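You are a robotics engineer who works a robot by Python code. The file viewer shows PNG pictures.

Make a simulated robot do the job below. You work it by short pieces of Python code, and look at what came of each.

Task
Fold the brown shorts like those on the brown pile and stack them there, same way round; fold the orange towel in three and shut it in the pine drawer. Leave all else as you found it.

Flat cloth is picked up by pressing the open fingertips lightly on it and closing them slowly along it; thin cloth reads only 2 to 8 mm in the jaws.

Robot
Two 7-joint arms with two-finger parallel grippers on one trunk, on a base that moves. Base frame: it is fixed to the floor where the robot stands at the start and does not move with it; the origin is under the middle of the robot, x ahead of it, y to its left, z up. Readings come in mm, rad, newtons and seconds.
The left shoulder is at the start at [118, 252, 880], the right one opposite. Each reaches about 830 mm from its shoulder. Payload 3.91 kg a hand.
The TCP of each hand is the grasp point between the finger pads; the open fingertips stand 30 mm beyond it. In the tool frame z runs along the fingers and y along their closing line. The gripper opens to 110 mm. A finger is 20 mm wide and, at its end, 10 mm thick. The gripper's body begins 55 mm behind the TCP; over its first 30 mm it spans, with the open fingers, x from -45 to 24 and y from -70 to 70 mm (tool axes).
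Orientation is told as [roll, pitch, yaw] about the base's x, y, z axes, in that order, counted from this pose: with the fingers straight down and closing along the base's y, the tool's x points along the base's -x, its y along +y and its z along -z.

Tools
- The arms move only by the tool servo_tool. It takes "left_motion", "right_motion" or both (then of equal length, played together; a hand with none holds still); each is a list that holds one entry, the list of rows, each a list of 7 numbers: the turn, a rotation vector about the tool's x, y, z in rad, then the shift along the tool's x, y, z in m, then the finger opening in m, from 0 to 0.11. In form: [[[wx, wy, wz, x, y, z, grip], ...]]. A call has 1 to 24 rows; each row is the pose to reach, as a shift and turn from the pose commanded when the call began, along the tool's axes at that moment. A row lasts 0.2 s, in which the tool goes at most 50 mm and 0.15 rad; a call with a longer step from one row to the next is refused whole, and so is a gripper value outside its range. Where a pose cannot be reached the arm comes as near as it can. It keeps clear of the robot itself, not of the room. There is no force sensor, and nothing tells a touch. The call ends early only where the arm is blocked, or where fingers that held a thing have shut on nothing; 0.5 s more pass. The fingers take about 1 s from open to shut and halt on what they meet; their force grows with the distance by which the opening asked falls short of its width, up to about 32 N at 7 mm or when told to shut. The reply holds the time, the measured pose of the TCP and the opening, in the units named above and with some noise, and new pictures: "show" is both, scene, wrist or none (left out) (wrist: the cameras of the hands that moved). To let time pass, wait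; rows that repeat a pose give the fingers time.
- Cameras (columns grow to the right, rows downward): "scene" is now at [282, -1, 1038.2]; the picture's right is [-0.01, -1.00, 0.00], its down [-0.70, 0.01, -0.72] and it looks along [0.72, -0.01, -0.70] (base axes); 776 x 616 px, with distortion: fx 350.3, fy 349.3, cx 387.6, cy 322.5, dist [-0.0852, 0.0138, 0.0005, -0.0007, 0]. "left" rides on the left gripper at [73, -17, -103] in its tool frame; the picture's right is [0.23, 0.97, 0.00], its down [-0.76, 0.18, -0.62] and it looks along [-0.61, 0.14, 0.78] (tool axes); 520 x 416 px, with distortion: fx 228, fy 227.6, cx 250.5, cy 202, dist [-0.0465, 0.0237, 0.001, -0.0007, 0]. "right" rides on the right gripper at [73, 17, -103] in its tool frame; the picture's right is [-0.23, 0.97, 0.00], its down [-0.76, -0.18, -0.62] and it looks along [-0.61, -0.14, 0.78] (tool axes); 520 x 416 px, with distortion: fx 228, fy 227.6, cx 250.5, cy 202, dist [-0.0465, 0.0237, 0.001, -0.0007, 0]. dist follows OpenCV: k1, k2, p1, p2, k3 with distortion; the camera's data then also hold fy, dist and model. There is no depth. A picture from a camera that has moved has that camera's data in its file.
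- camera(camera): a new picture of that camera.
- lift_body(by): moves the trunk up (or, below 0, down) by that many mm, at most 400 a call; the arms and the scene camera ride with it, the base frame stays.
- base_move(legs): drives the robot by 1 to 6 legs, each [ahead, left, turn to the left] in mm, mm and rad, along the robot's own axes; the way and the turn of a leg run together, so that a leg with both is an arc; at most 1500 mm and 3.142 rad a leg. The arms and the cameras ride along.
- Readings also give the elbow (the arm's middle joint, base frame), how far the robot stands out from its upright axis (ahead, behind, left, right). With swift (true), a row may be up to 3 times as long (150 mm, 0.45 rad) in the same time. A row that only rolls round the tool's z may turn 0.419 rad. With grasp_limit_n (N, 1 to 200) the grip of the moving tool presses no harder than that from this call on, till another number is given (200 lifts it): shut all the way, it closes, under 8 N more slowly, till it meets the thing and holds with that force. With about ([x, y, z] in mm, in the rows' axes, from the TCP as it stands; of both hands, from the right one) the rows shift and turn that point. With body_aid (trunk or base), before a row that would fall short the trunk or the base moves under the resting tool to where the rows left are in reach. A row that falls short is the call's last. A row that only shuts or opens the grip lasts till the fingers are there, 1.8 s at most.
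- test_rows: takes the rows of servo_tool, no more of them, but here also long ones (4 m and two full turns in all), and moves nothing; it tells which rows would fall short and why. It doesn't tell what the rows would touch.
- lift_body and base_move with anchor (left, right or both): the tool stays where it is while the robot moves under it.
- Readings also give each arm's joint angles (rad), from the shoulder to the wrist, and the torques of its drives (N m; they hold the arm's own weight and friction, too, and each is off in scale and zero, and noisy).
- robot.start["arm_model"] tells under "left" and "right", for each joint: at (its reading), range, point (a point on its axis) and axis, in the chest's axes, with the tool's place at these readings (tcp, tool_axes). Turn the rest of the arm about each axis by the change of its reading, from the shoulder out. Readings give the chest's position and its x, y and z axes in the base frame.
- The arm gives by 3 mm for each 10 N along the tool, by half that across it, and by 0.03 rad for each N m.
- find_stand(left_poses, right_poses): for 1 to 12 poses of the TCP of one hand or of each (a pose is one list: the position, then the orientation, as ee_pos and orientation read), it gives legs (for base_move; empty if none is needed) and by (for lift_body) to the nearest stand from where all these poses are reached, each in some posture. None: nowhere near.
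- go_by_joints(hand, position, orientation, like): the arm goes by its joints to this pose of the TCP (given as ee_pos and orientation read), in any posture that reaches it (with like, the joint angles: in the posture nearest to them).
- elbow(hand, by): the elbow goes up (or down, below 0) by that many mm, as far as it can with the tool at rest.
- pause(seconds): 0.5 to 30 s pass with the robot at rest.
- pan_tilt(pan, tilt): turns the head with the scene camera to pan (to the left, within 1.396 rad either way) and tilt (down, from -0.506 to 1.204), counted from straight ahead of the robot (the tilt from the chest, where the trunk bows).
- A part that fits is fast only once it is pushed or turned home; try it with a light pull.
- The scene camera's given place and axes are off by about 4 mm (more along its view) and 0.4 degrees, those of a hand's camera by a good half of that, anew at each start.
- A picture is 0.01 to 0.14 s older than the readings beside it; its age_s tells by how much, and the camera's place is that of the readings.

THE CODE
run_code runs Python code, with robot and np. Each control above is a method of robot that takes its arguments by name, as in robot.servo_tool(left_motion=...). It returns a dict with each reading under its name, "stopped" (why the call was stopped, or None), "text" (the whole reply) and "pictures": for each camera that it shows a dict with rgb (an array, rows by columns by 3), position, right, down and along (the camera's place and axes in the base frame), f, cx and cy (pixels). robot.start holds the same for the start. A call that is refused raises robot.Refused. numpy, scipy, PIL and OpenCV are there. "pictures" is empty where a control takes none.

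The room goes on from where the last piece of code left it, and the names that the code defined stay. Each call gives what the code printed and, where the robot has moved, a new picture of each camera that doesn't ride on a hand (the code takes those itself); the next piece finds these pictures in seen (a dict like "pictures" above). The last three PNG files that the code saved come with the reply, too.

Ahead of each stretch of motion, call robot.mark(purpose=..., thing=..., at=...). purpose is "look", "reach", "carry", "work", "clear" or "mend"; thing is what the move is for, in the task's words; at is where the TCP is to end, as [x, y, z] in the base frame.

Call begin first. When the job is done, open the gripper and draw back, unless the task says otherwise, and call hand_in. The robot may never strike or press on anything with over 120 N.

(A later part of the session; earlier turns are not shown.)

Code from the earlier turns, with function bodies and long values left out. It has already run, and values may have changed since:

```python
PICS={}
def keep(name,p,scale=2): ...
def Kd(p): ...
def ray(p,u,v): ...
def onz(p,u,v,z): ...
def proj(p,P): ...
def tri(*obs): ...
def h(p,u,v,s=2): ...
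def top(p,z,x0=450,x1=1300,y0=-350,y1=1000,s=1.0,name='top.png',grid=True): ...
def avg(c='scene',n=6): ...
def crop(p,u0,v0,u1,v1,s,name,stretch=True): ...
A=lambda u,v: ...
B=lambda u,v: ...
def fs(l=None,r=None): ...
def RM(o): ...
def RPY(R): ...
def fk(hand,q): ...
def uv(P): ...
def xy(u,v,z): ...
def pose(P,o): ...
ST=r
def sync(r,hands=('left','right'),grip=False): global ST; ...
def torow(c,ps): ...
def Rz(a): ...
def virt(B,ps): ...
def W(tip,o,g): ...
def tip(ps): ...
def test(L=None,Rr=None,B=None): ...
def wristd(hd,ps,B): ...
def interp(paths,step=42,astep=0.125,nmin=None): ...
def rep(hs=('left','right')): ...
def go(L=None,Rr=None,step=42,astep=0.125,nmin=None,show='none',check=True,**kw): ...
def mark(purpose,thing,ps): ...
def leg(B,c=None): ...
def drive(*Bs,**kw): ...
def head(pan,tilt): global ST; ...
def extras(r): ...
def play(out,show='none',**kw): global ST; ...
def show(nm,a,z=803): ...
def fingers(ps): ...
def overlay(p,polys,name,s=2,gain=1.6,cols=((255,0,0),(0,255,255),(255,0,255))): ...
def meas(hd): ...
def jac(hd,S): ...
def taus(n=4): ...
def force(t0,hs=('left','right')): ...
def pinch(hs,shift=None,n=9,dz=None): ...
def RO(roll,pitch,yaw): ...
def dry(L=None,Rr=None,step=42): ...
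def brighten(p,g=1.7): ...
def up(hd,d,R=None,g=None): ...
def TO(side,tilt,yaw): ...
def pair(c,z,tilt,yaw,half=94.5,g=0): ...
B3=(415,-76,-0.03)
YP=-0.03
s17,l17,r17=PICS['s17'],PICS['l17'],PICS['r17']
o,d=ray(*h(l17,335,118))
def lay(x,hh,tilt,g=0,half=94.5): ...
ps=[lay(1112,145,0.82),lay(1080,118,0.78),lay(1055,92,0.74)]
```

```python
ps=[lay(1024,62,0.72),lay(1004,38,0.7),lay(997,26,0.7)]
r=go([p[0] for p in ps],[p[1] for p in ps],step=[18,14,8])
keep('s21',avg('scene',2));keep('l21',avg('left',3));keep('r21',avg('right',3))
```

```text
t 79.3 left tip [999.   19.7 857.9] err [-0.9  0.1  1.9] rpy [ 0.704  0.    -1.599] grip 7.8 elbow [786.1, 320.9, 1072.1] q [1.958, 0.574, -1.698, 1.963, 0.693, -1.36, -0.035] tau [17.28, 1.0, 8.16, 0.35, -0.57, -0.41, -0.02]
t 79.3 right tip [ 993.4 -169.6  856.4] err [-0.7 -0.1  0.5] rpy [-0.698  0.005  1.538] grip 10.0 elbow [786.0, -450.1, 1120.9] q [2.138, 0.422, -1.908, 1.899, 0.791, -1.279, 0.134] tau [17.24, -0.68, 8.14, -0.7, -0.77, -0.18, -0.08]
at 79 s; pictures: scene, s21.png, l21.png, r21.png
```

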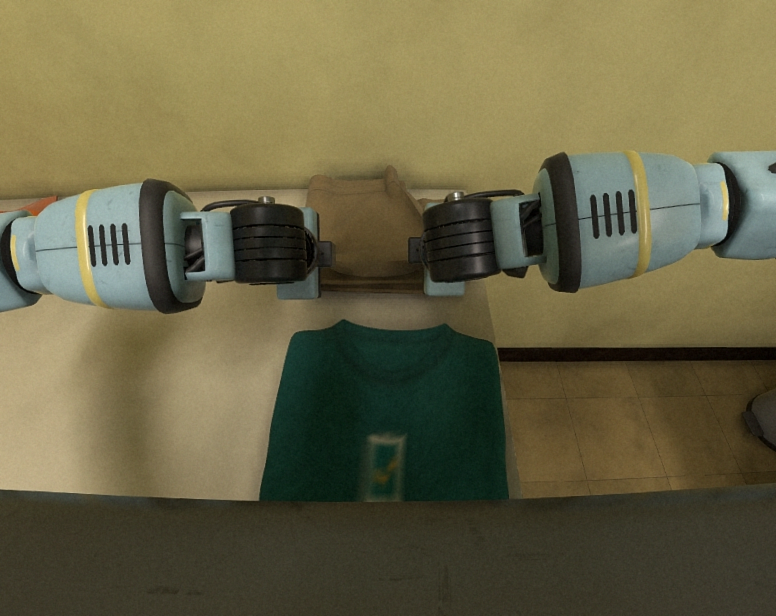

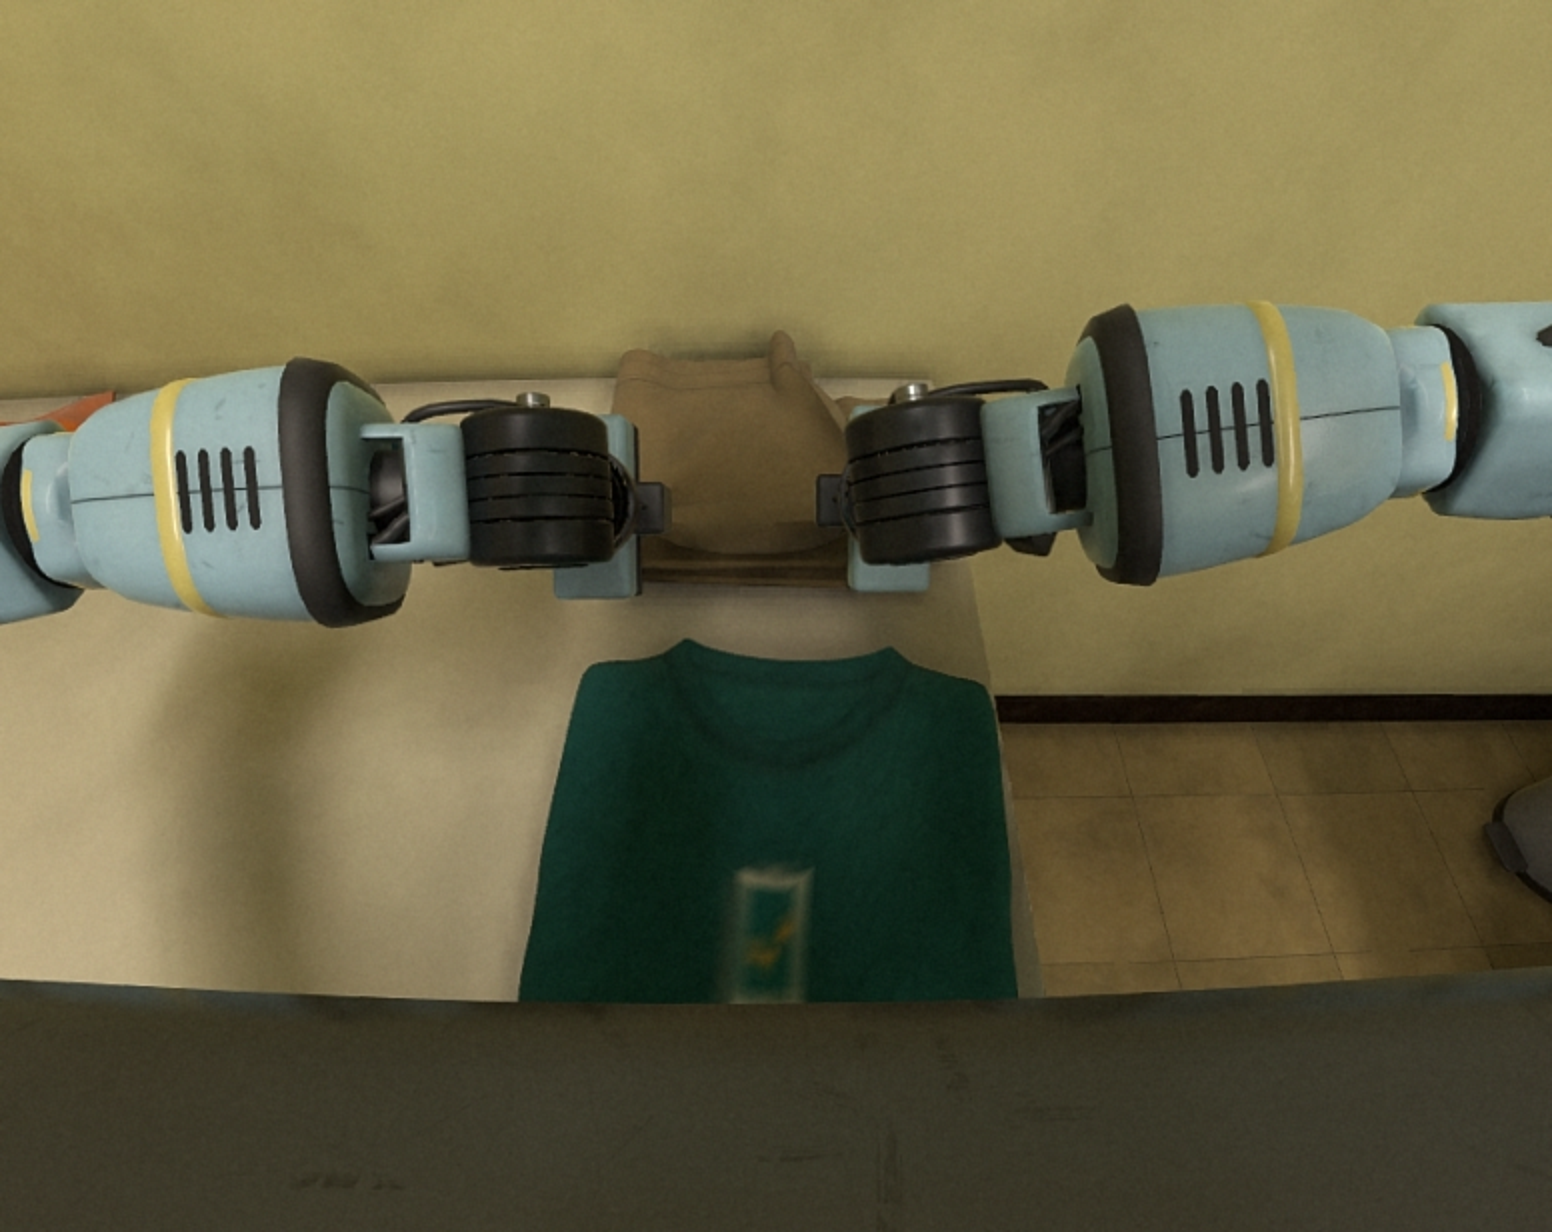

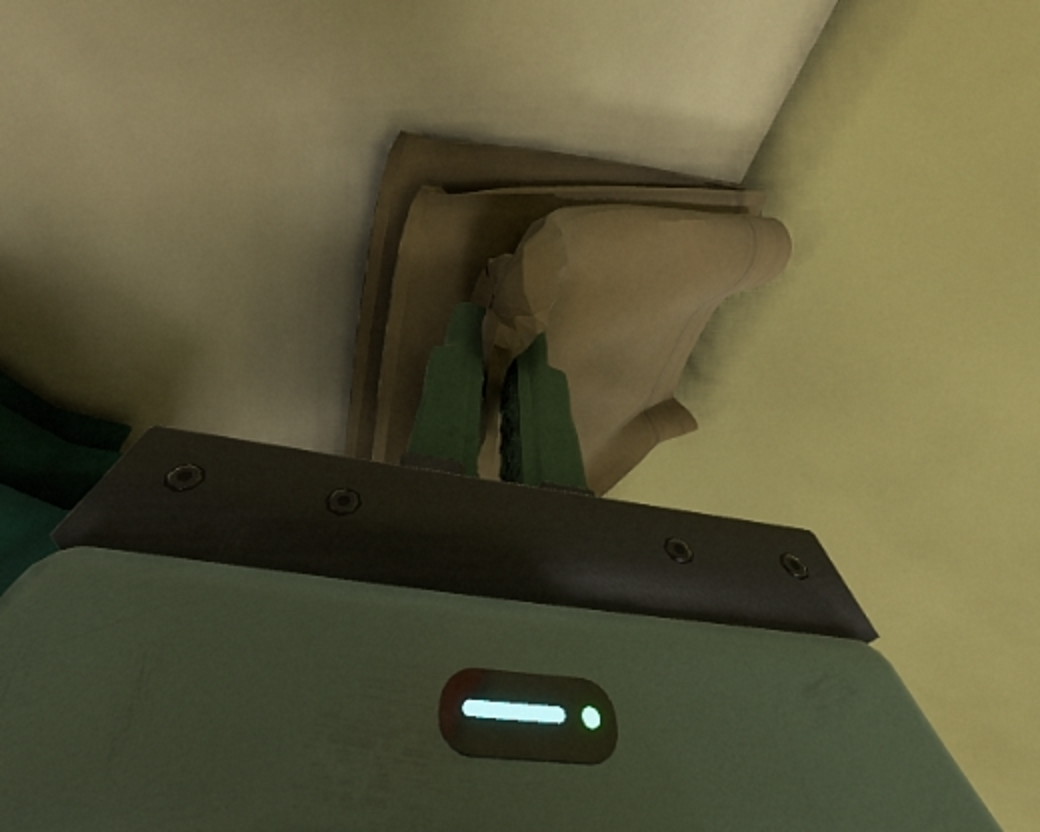

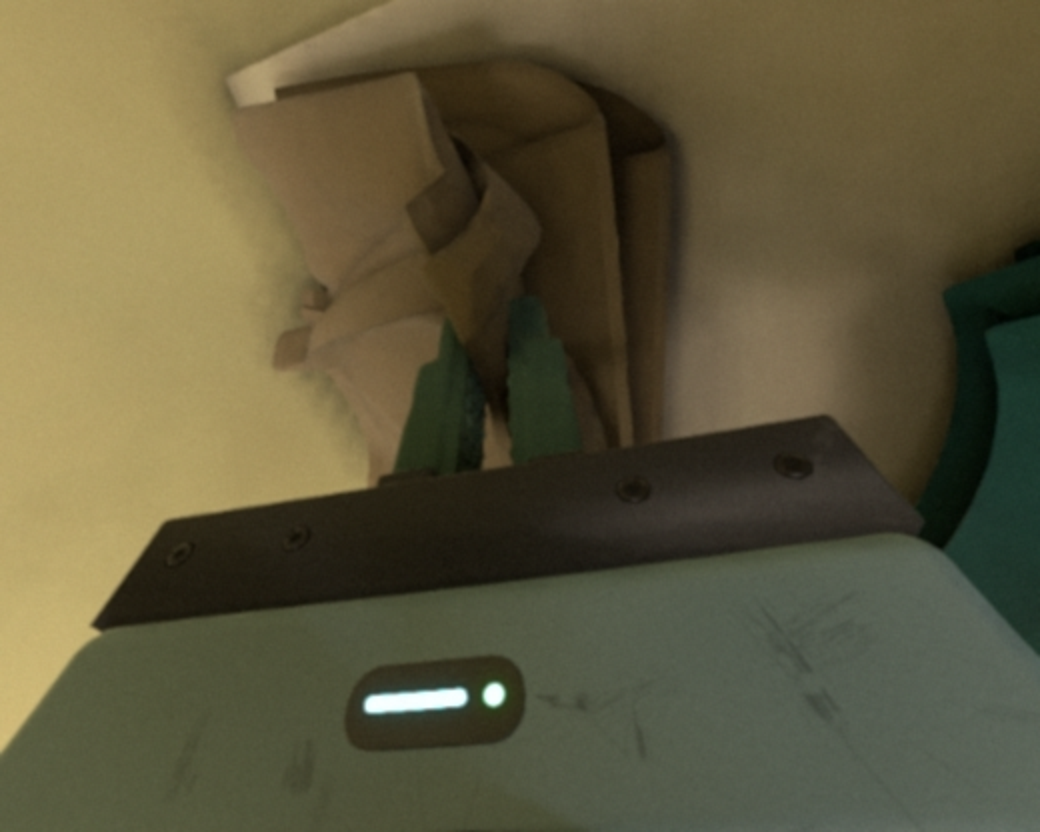

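```python
ps=[lay(994,28,0.7,g=26),lay(988,33,0.7,g=46),lay(945,62,0.7,g=50),lay(915,130,0.55,g=50,half=135),lay(905,160,0.45,g=50,half=200)]
mark('clear','brown shorts',ps[-1][0])
r=go([p[0] for p in ps],[p[1] for p in ps],step=[2,3,18,35,40])
keep('s22',avg('scene',4));keep('l22',avg('left',3));keep('r22',avg('right',3))
```

```text
t 82.3 left tip [910.3 128.1 990.9] err [-0.9  0.3  0.9] rpy [ 0.454  0.    -1.602] grip 50.0 elbow [712.0, 418.8, 1145.0] q [2.22, 0.946, -1.466, 2.229, 1.339, -1.564, -0.298] tau [13.84, -1.45, 7.04, -2.77, -0.5, -0.22, 0.02]
t 82.3 right tip [ 898.5 -271.5  990. ] err [-0.6  0.6 -0. ] rpy [-0.452  0.002  1.545] grip 49.6 elbow [702.2, -560.9, 1192.9] q [2.429, 0.822, -1.709, 2.208, 1.391, -1.443, -0.171] tau [13.52, -2.26, 7.17, -2.77, -0.65, -0.1, -0.06]
at 82 s; pictures: scene, s22.png, l22.png, r22.png
```

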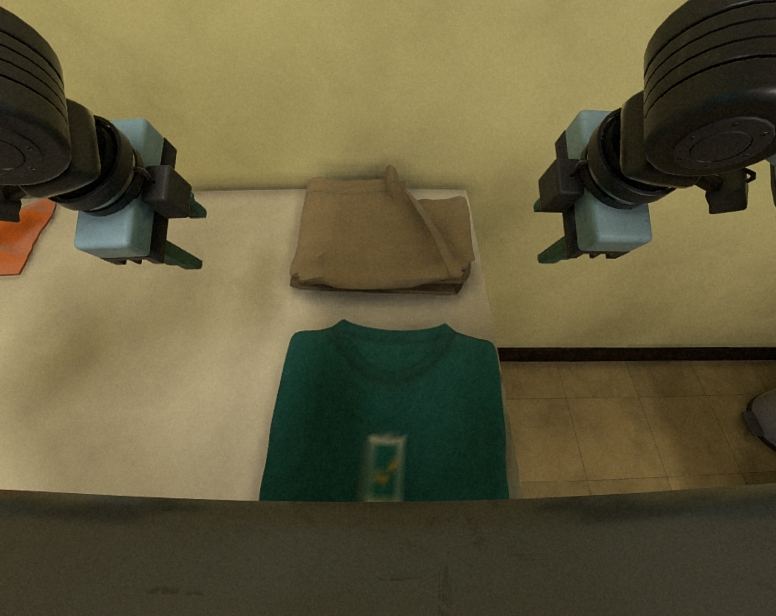

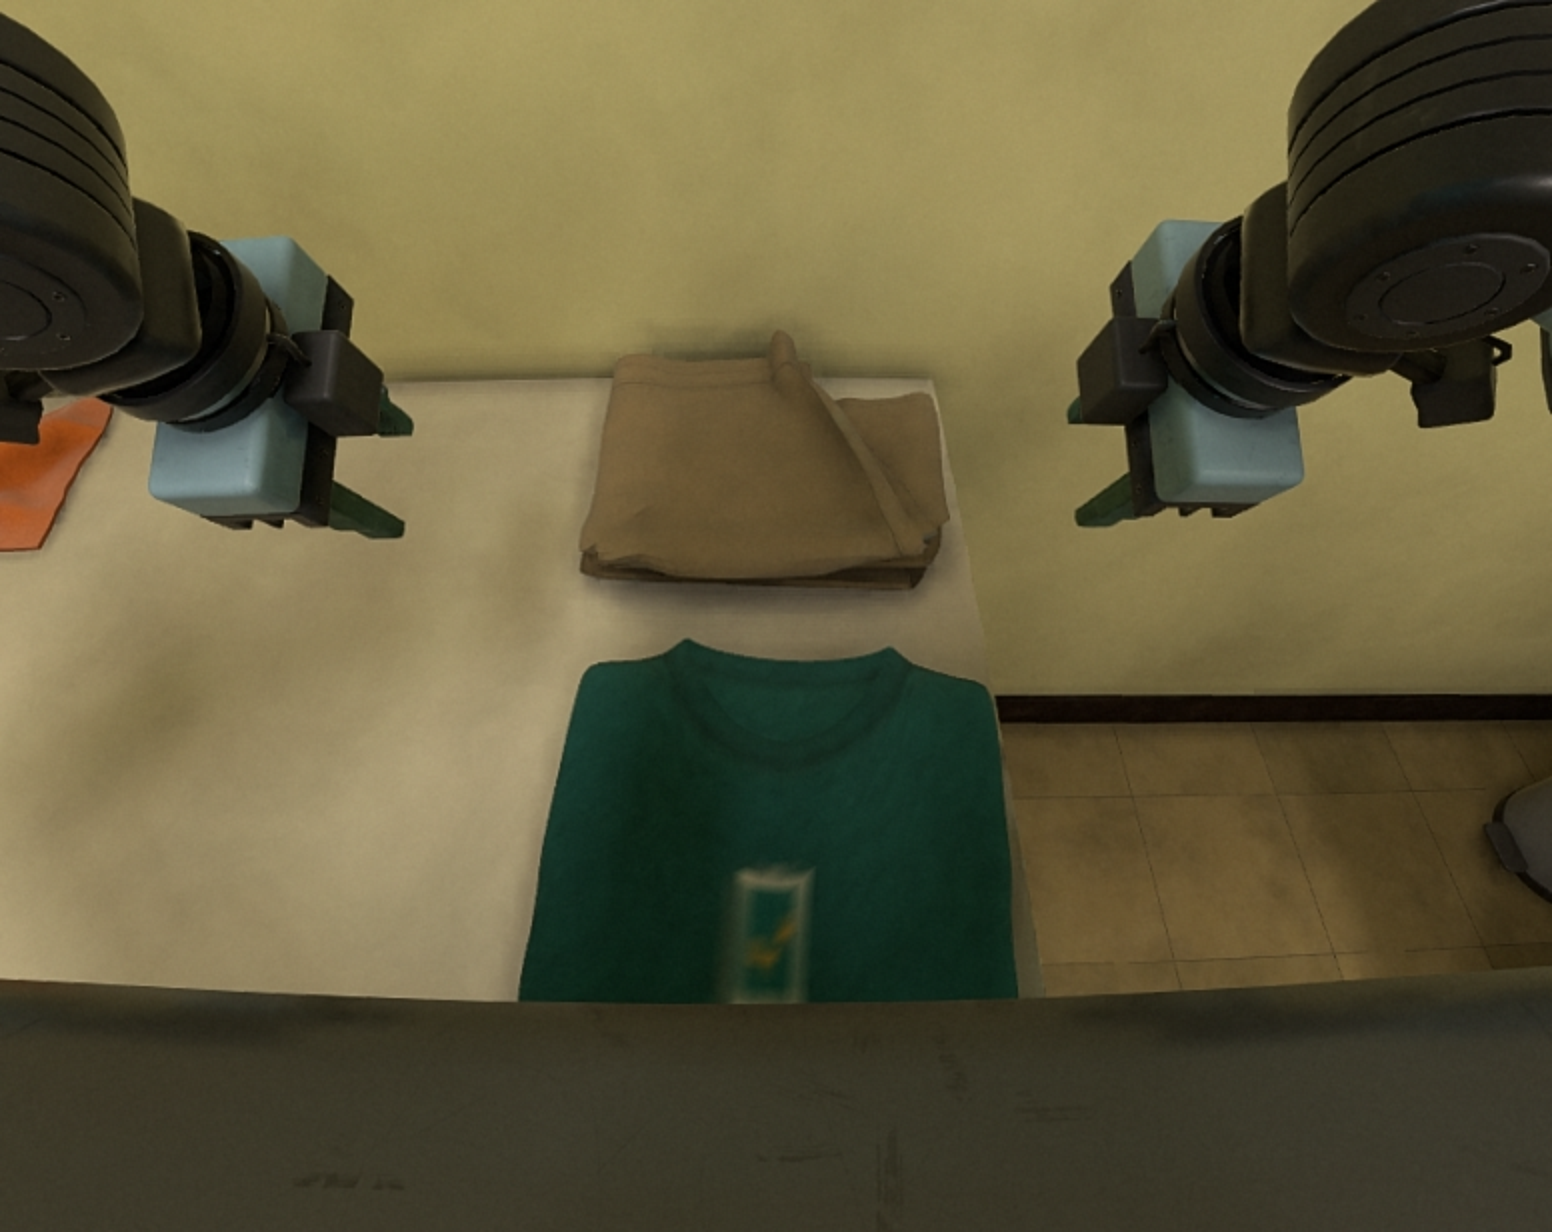

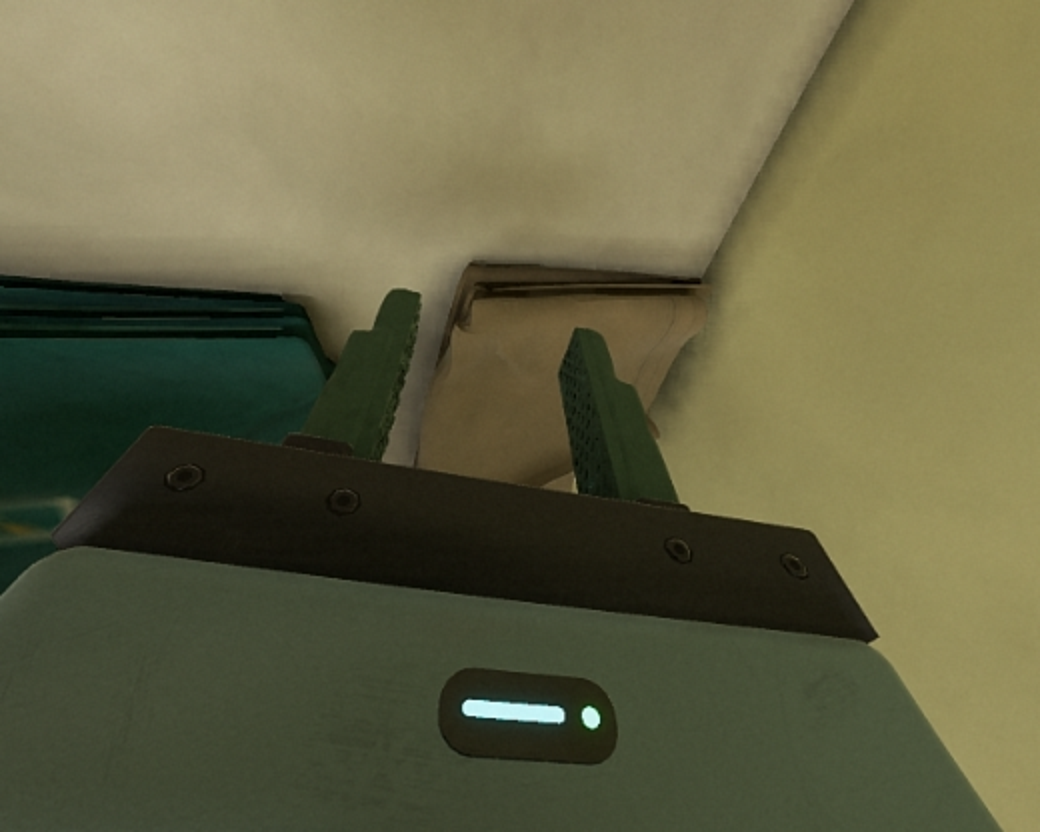

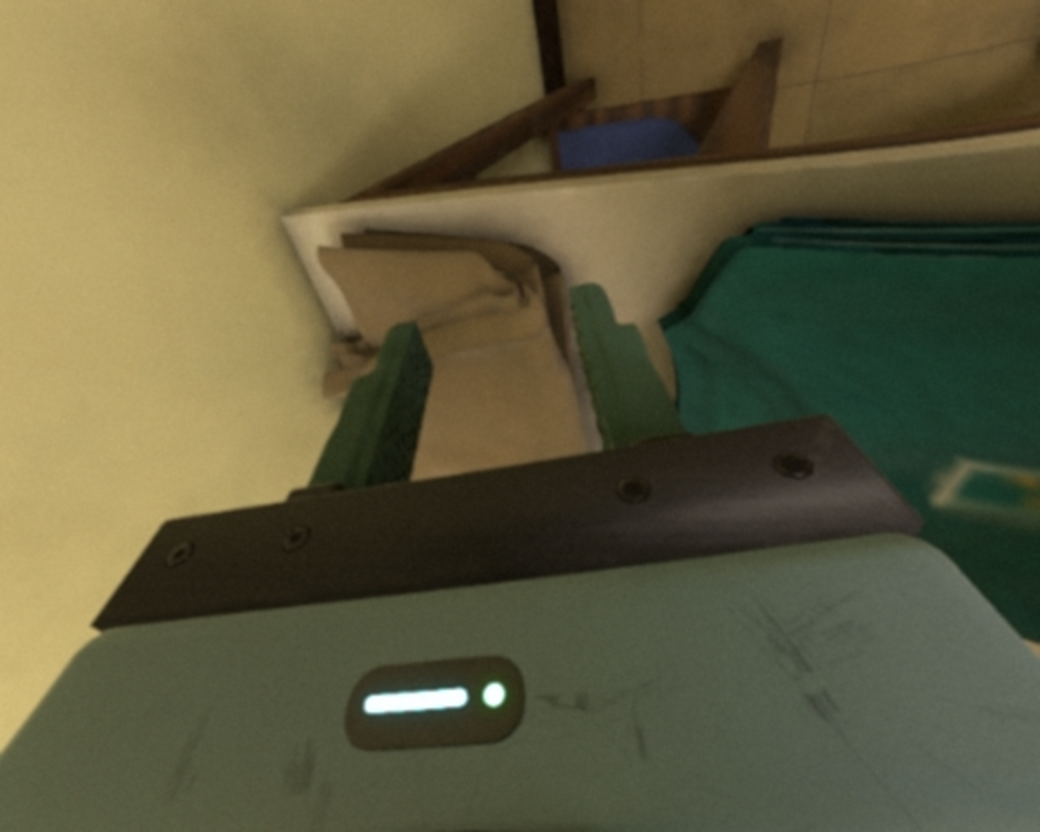

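```python
s22=PICS['s22']=avg('scene',12);l22,r22=PICS['l22'],PICS['r22']
crop(s22,280,155,490,305,7,'a.png')
top(brighten(s22,1.3),848,x0=900,x1=1320,y0=-320,y1=130,s=2.5,name='b.png')
crop(avg('right',10),140,100,310,230,7,'c.png')
print('curl tip',tri(h(s22,780,331),h(r22,326,396),h(l22,660,438)))
print('hem corner',tri(h(s22,932,395),h(r22,317,248)))
print('waist L',tri(h(s22,617,358),h(l22,710,285)))
```

```text
curl tip (array([1223.158, -108.15 ,  870.287]), [3.5, 6.1, 4.9])
hem corner (array([1173.945, -253.001,  828.191]), [3.0, 3.0])
waist L (array([1232.611,   59.877,  836.87 ]), [2.2, 2.2])
at 82 s; pictures: a.png, b.png, c.png
```

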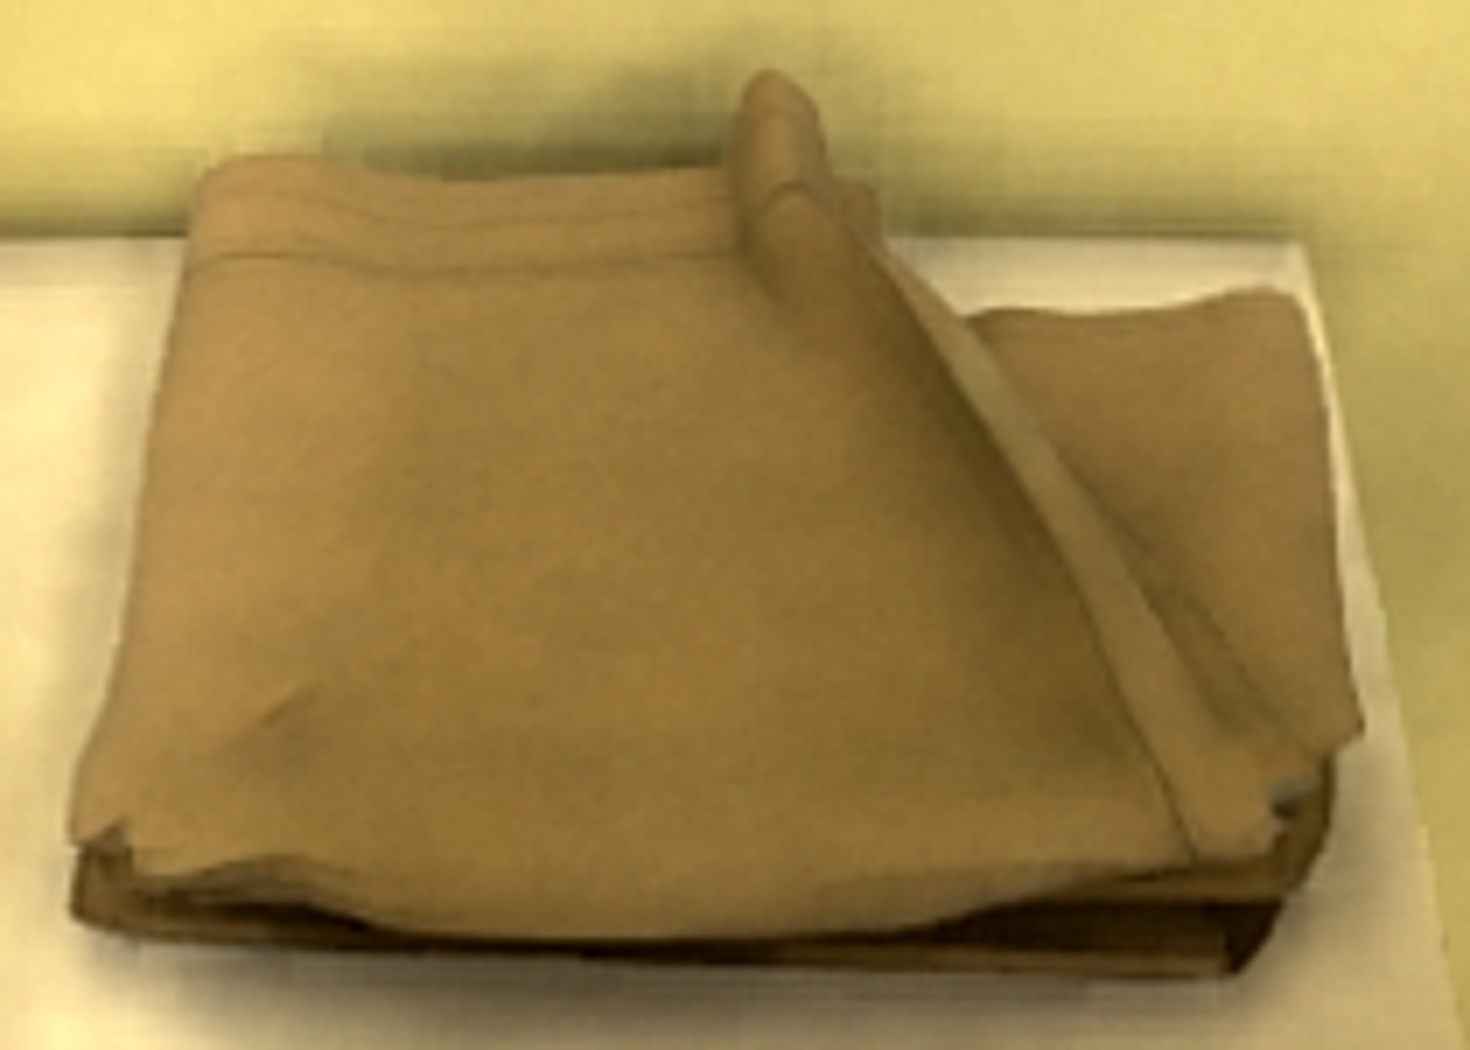

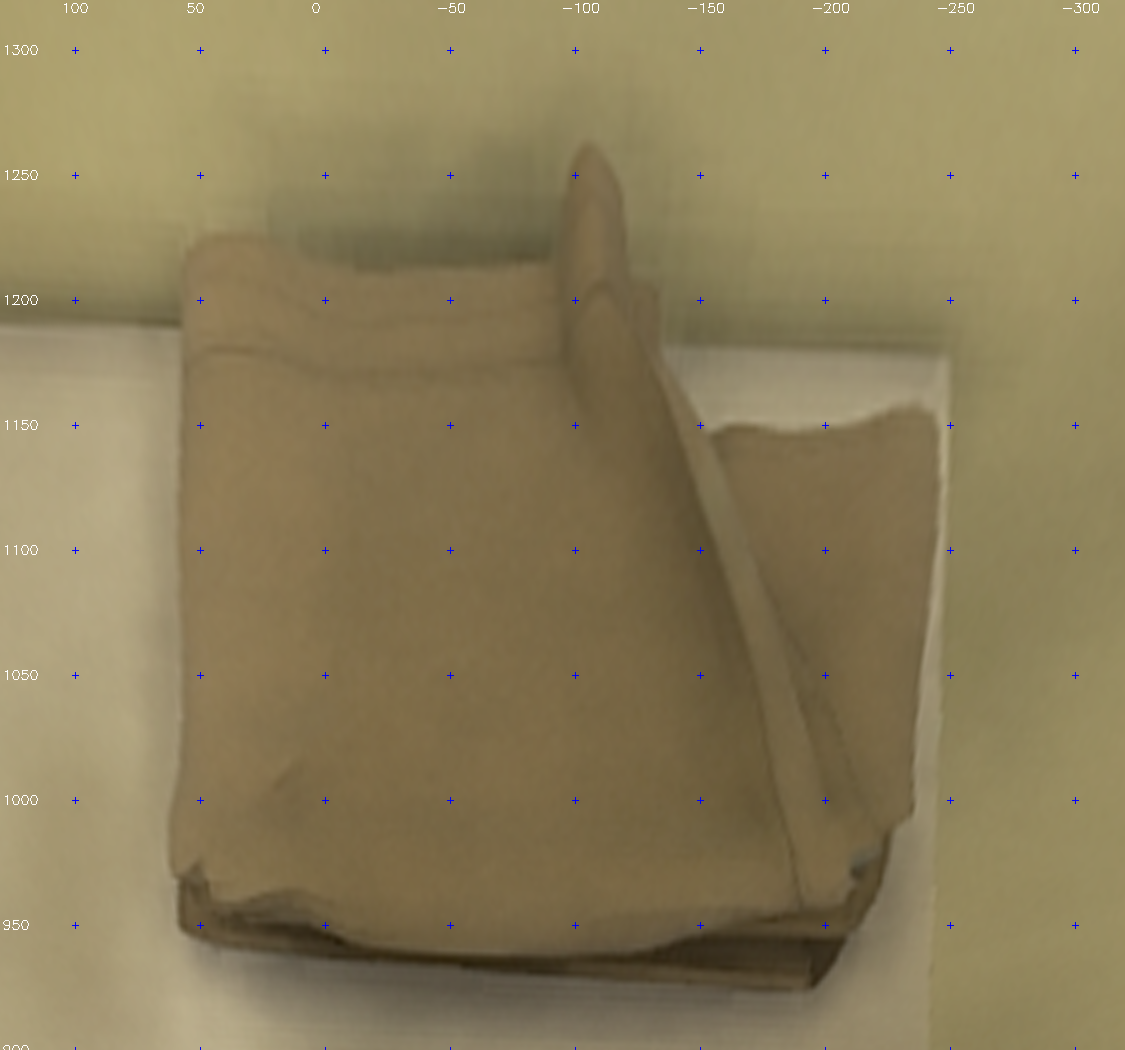

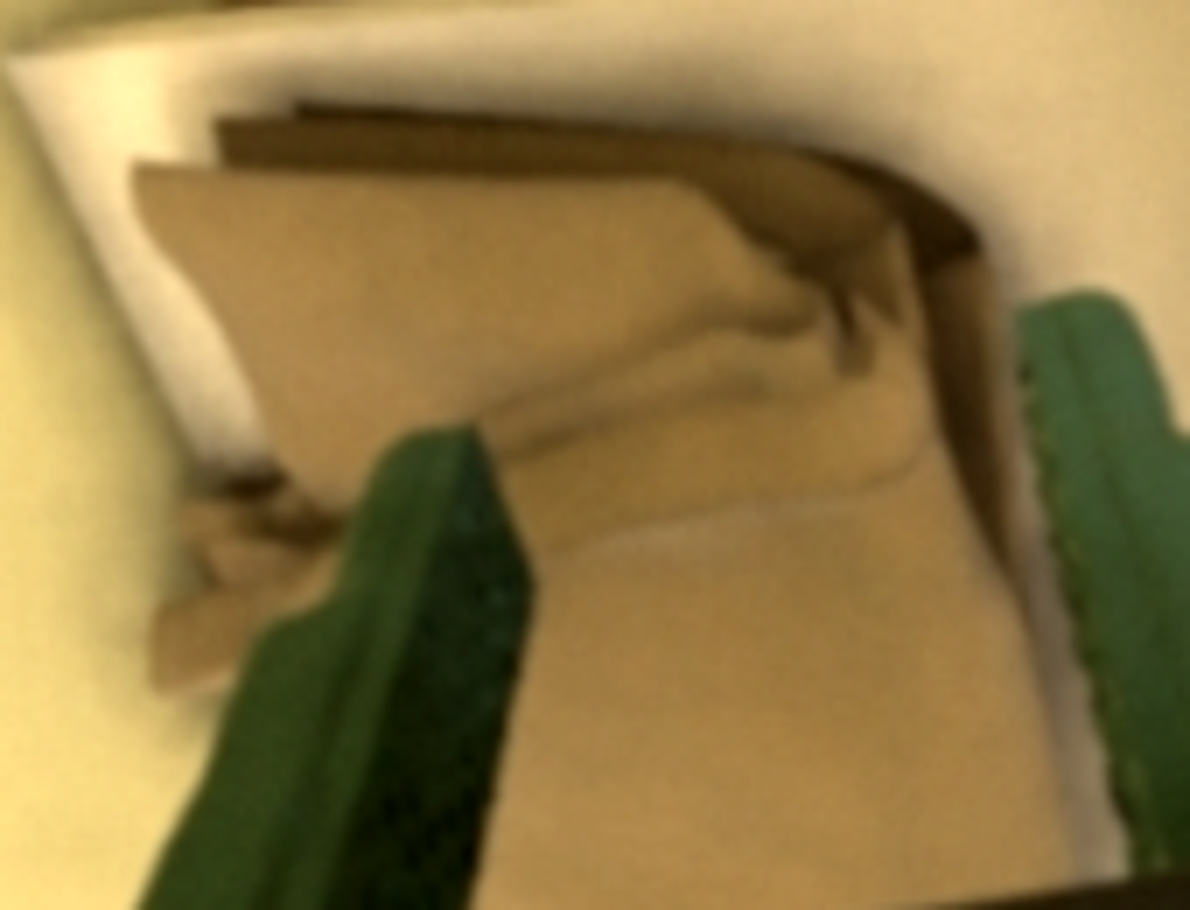

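```python
oS=TO(-1,0.8,YP)
Rr=[W([1120,-80,915],TO(-1,0.72,YP),0),W([1192,-50,874],oS,0),W([1200,-72,856],oS,0),W([1200,-115,853],oS,0),W([1199,-150,852],oS,0),W([1185,-185,872],oS,0),W([1110,-215,935],TO(-1,0.7,YP),0)]
mark('work','brown shorts',Rr[4])
r=go(None,Rr,step=[44,32,14,14,14,22,38])
s23=PICS['s23']=avg('scene',6);crop(s23,280,155,490,305,7,'a.png');keep('r23',avg('right',4))
```

```text
t 87.8 right tip [1109.8 -214.9  934.8] err [-0.3  0.1 -0.2] rpy [-0.703 -0.002  1.539] grip 0.0 elbow [783.2, -453.0, 1153.0] q [2.225, 0.435, -1.824, 1.511, 1.042, -1.1, -0.295] tau [19.0, -0.94, 8.56, -2.18, -0.6, 0.04, -0.17]
at 88 s; pictures: scene, a.png, r23.png
```

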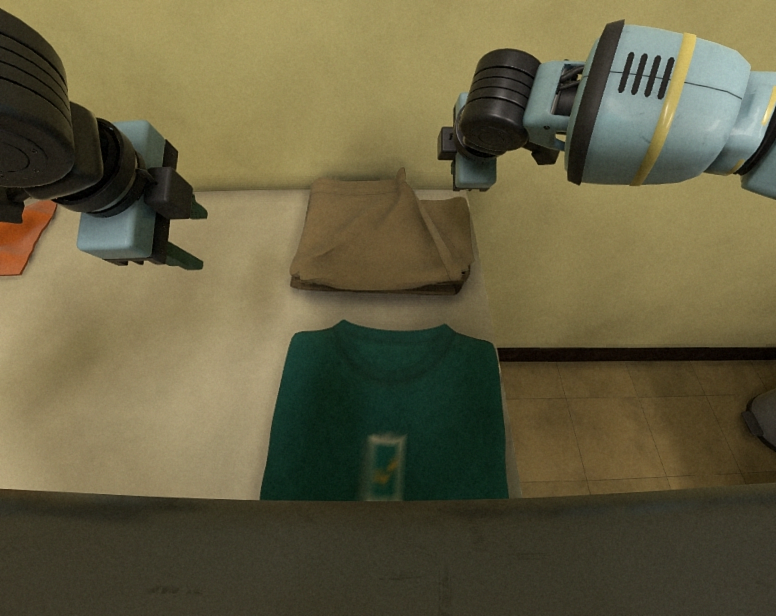

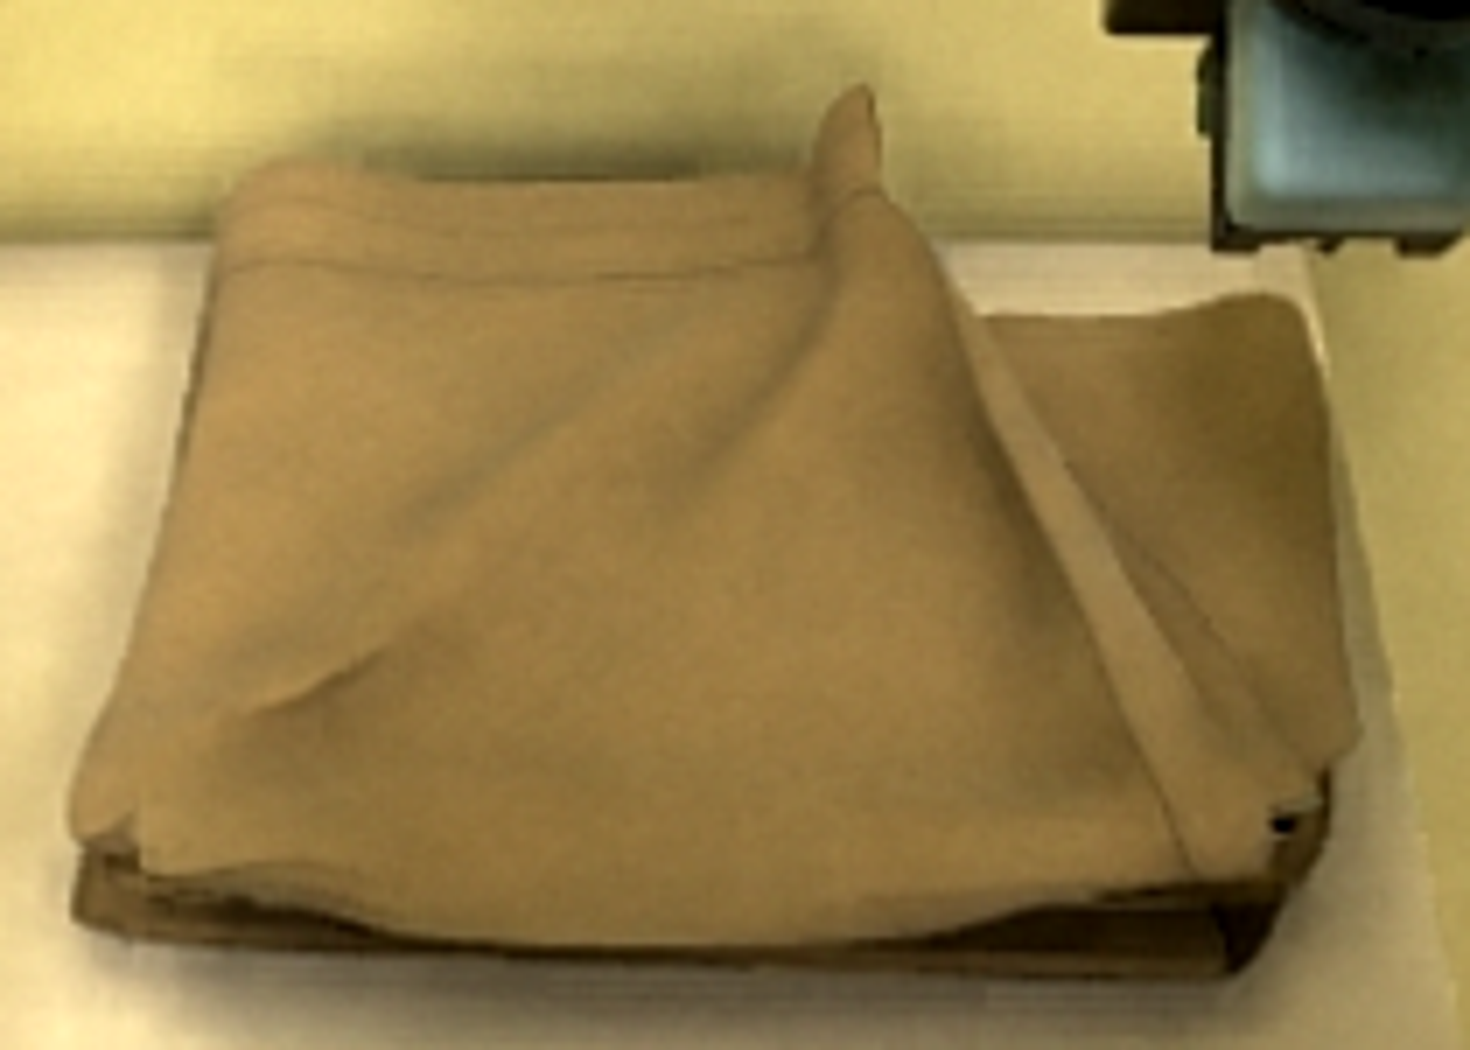

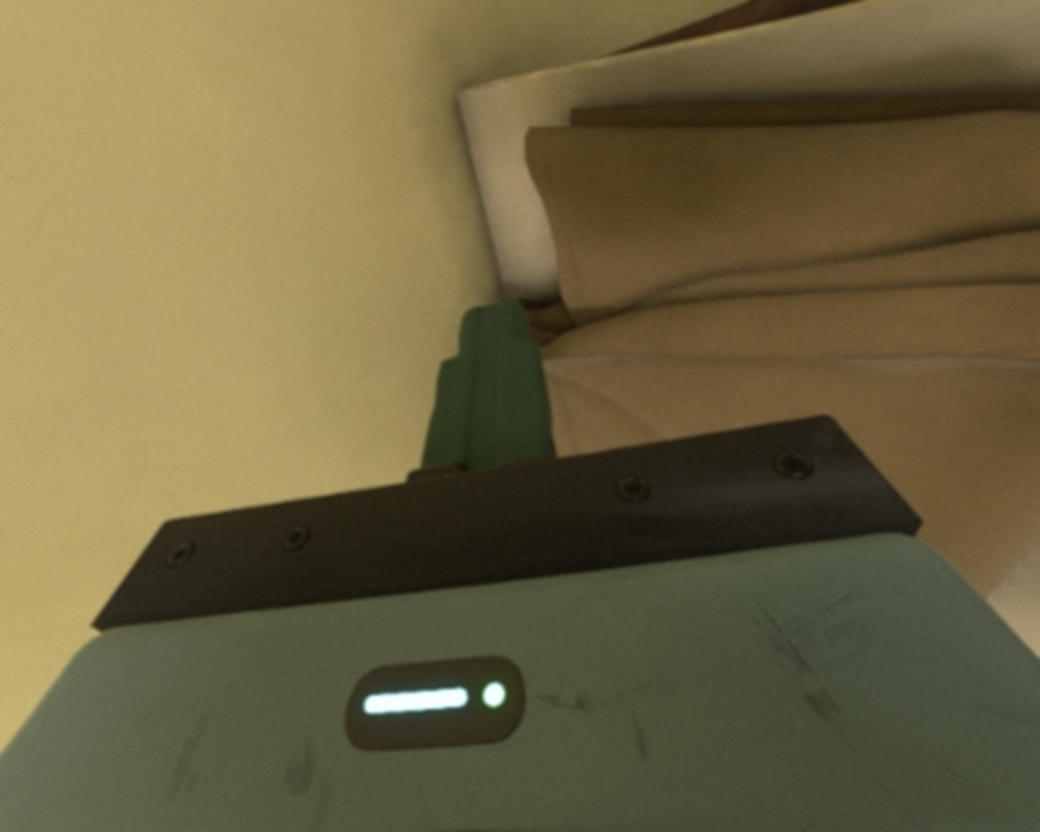

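```python
s17=PICS['s17'];r4=PICS['r4'];s10=PICS['s10'];r5=PICS['r5']
crop(s17,100,150,260,245,9,'a.png');crop(r4,260,20,510,165,6,'b.png');crop(r5,235,120,510,225,5,'c.png')
print('near corner',tri(h(s17,453,470),h(s10,531,400),h(s22,41,549)))
print('far corner',tri(h(s17,491,326),h(s10,596,277),h(PICS['s18'],114,391),h(PICS['r9'],822,341),h(PICS['r11'],816,207)))
print('left loop',tri(h(s17,224,413),h(s10,348,320),h(r4,990,117),h(r5,994,333)))
```

```text
near corner (array([1032.17 ,  599.212,  809.129]), [1.7, 2.4, 1.3])
far corner (array([1292.48 ,  663.247,  792.816]), [0.7, 4.0, 10.3, 9.9, 3.9])
left loop (array([1074.005,  852.803,  830.241]), [7.9, 7.4, 7.9, 7.7])
at 88 s; pictures: a.png, b.png, c.png
```

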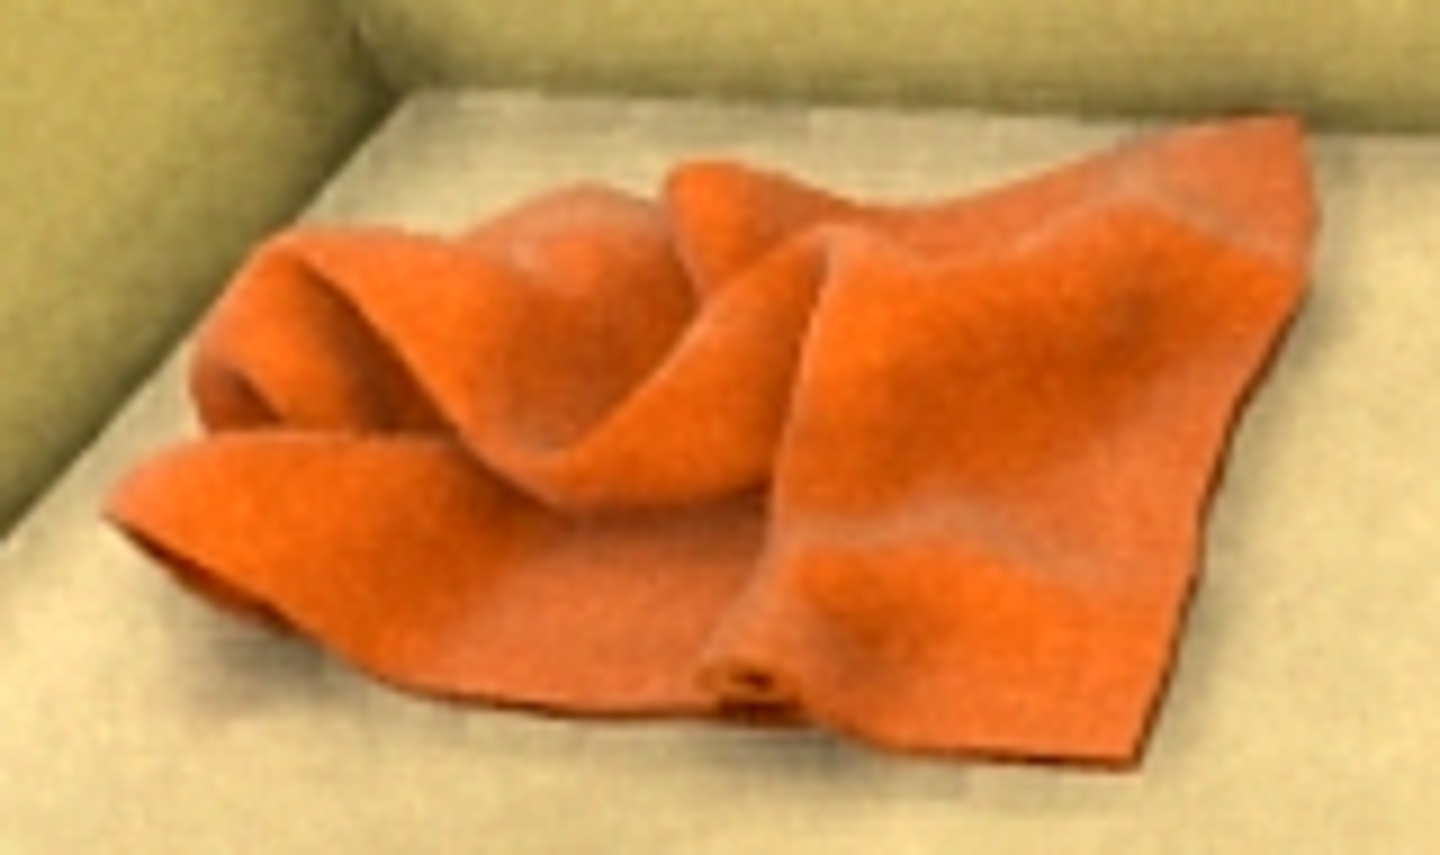

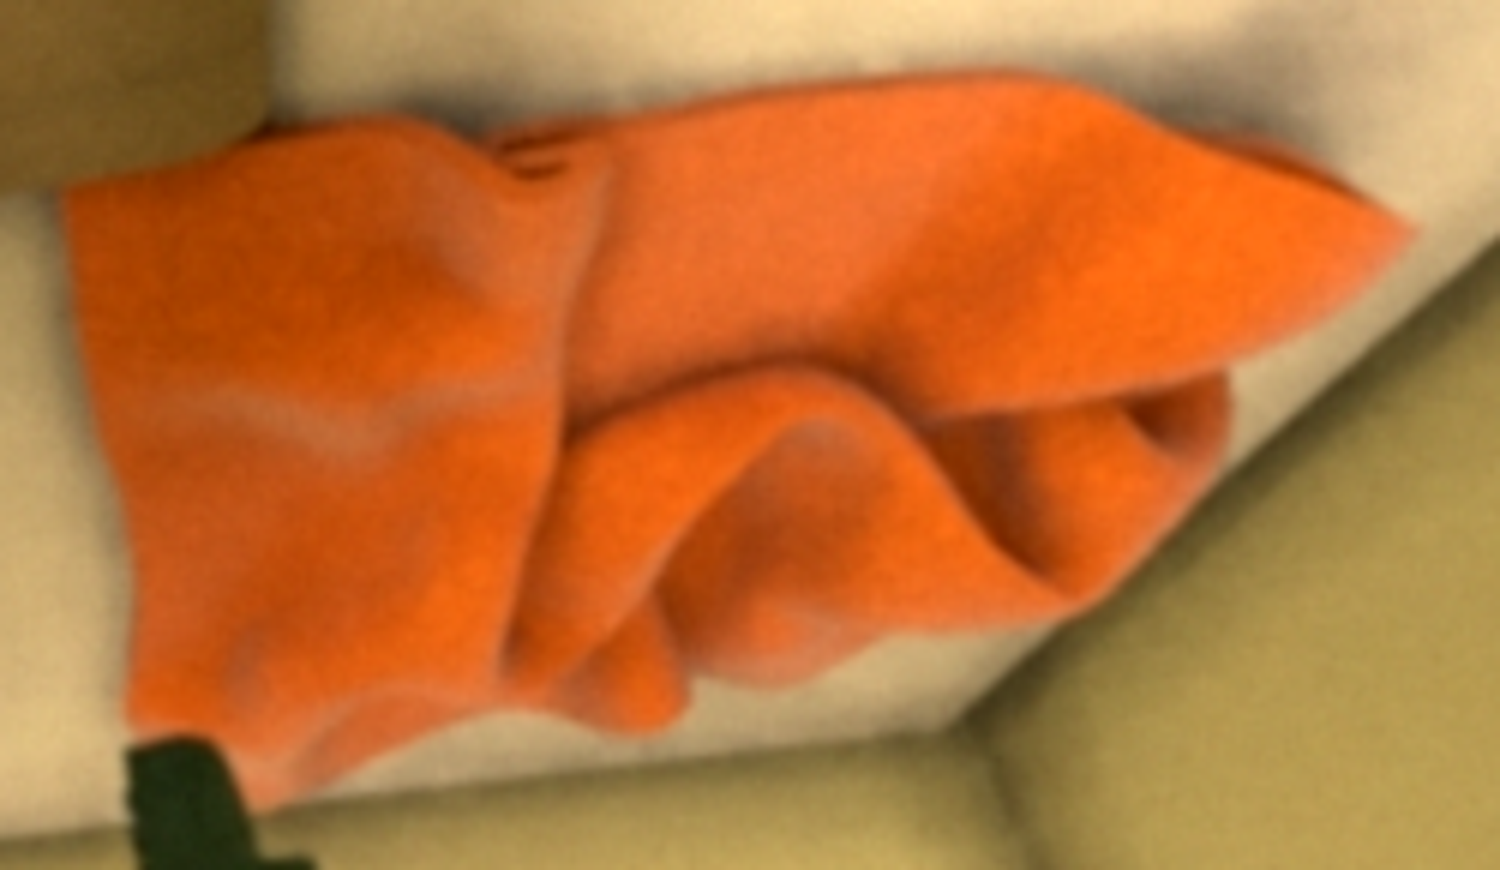

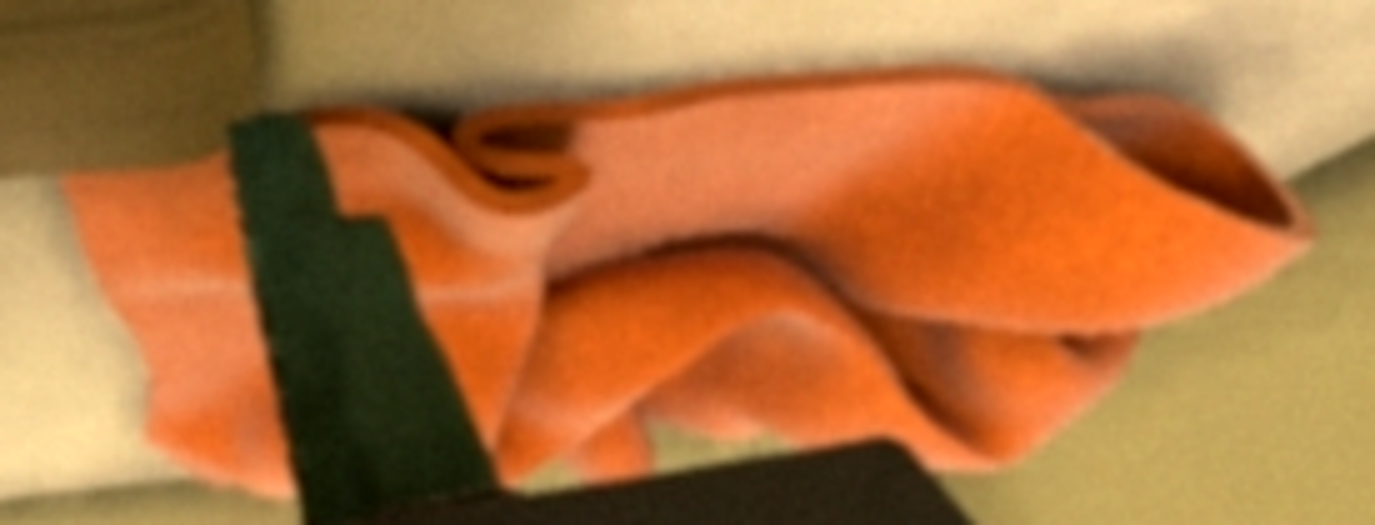

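```python
B4=(405,335,-0.03)
yA=0.2;oA=RM([0,-0.22,yA])
hl=W([1045,625,915],oA,44);hr=W([860,170,960],RM([0,0,2.0]),44)
print(test([hl,W([1050,630,803],oA,44)],[hr,hr],B4))
mark('reach','orange towel',hl)
r=go([virt(B4,hl)],[virt(B4,hr)],step=45,astep=0.14)
if r:
    print('elbow y at stand',ST['left_elbow'][1]-ST['robot x, y, heading'][1]+B4[1])
    r=drive(B4)
    keep('s24',avg('scene',4));keep('l24',avg('left',4))
```

```text
every row is in reach
t 90.9 left tip [1052.1  215.3  916.1] err [-0.6  0.3  1.1] rpy [ 0.002 -0.217  0.199] grip 44.0 elbow [752.0, 379.1, 1103.0] q [2.018, 0.78, -1.429, 1.452, 1.349, -1.532, 0.89] tau [18.89, 0.51, 7.75, -0.89, -0.2, -0.03, 0.01]
t 90.9 right tip [ 868.8 -240.   960.8] err [0.1 0.5 0.8] rpy [0.002 0.002 2.005] grip 44.4 elbow [738.0, -519.0, 1193.1] q [2.379, 0.66, -1.733, 1.944, 1.805, -1.511, -0.777] tau [15.01, -1.57, 7.77, -2.62, -0.14, -0.08, -0.1]
elbow y at stand 790.4000000000001
base [403.9, 335.2, -0.03] dt 4.0 None [] chest [456.5, 336.3, 1122.3] out [660.0, 300.0, 540.0, 500.0]
t 94.9 left tip [1046.   626.9  915.6] err [0. 0. 0.] rpy [ 0.002 -0.216  0.192] grip 44.0 elbow [746.0, 791.0, 1103.0] q [2.018, 0.78, -1.429, 1.454, 1.349, -1.532, 0.888] tau [19.45, -0.01, 7.94, -0.9, -0.14, -0.06, 0.01]
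t 94.9 right tip [860.7 172.2 960.8] err [0. 0. 0.] rpy [0.002 0.002 2.   ] grip 44.4 elbow [728.8, -106.9, 1193.3] q [2.379, 0.66, -1.733, 1.944, 1.805, -1.511, -0.777] tau [15.31, -0.92, 7.99, -2.35, -0.13, -0.09, -0.11]
at 95 s; pictures: scene, s24.png, l24.png
```

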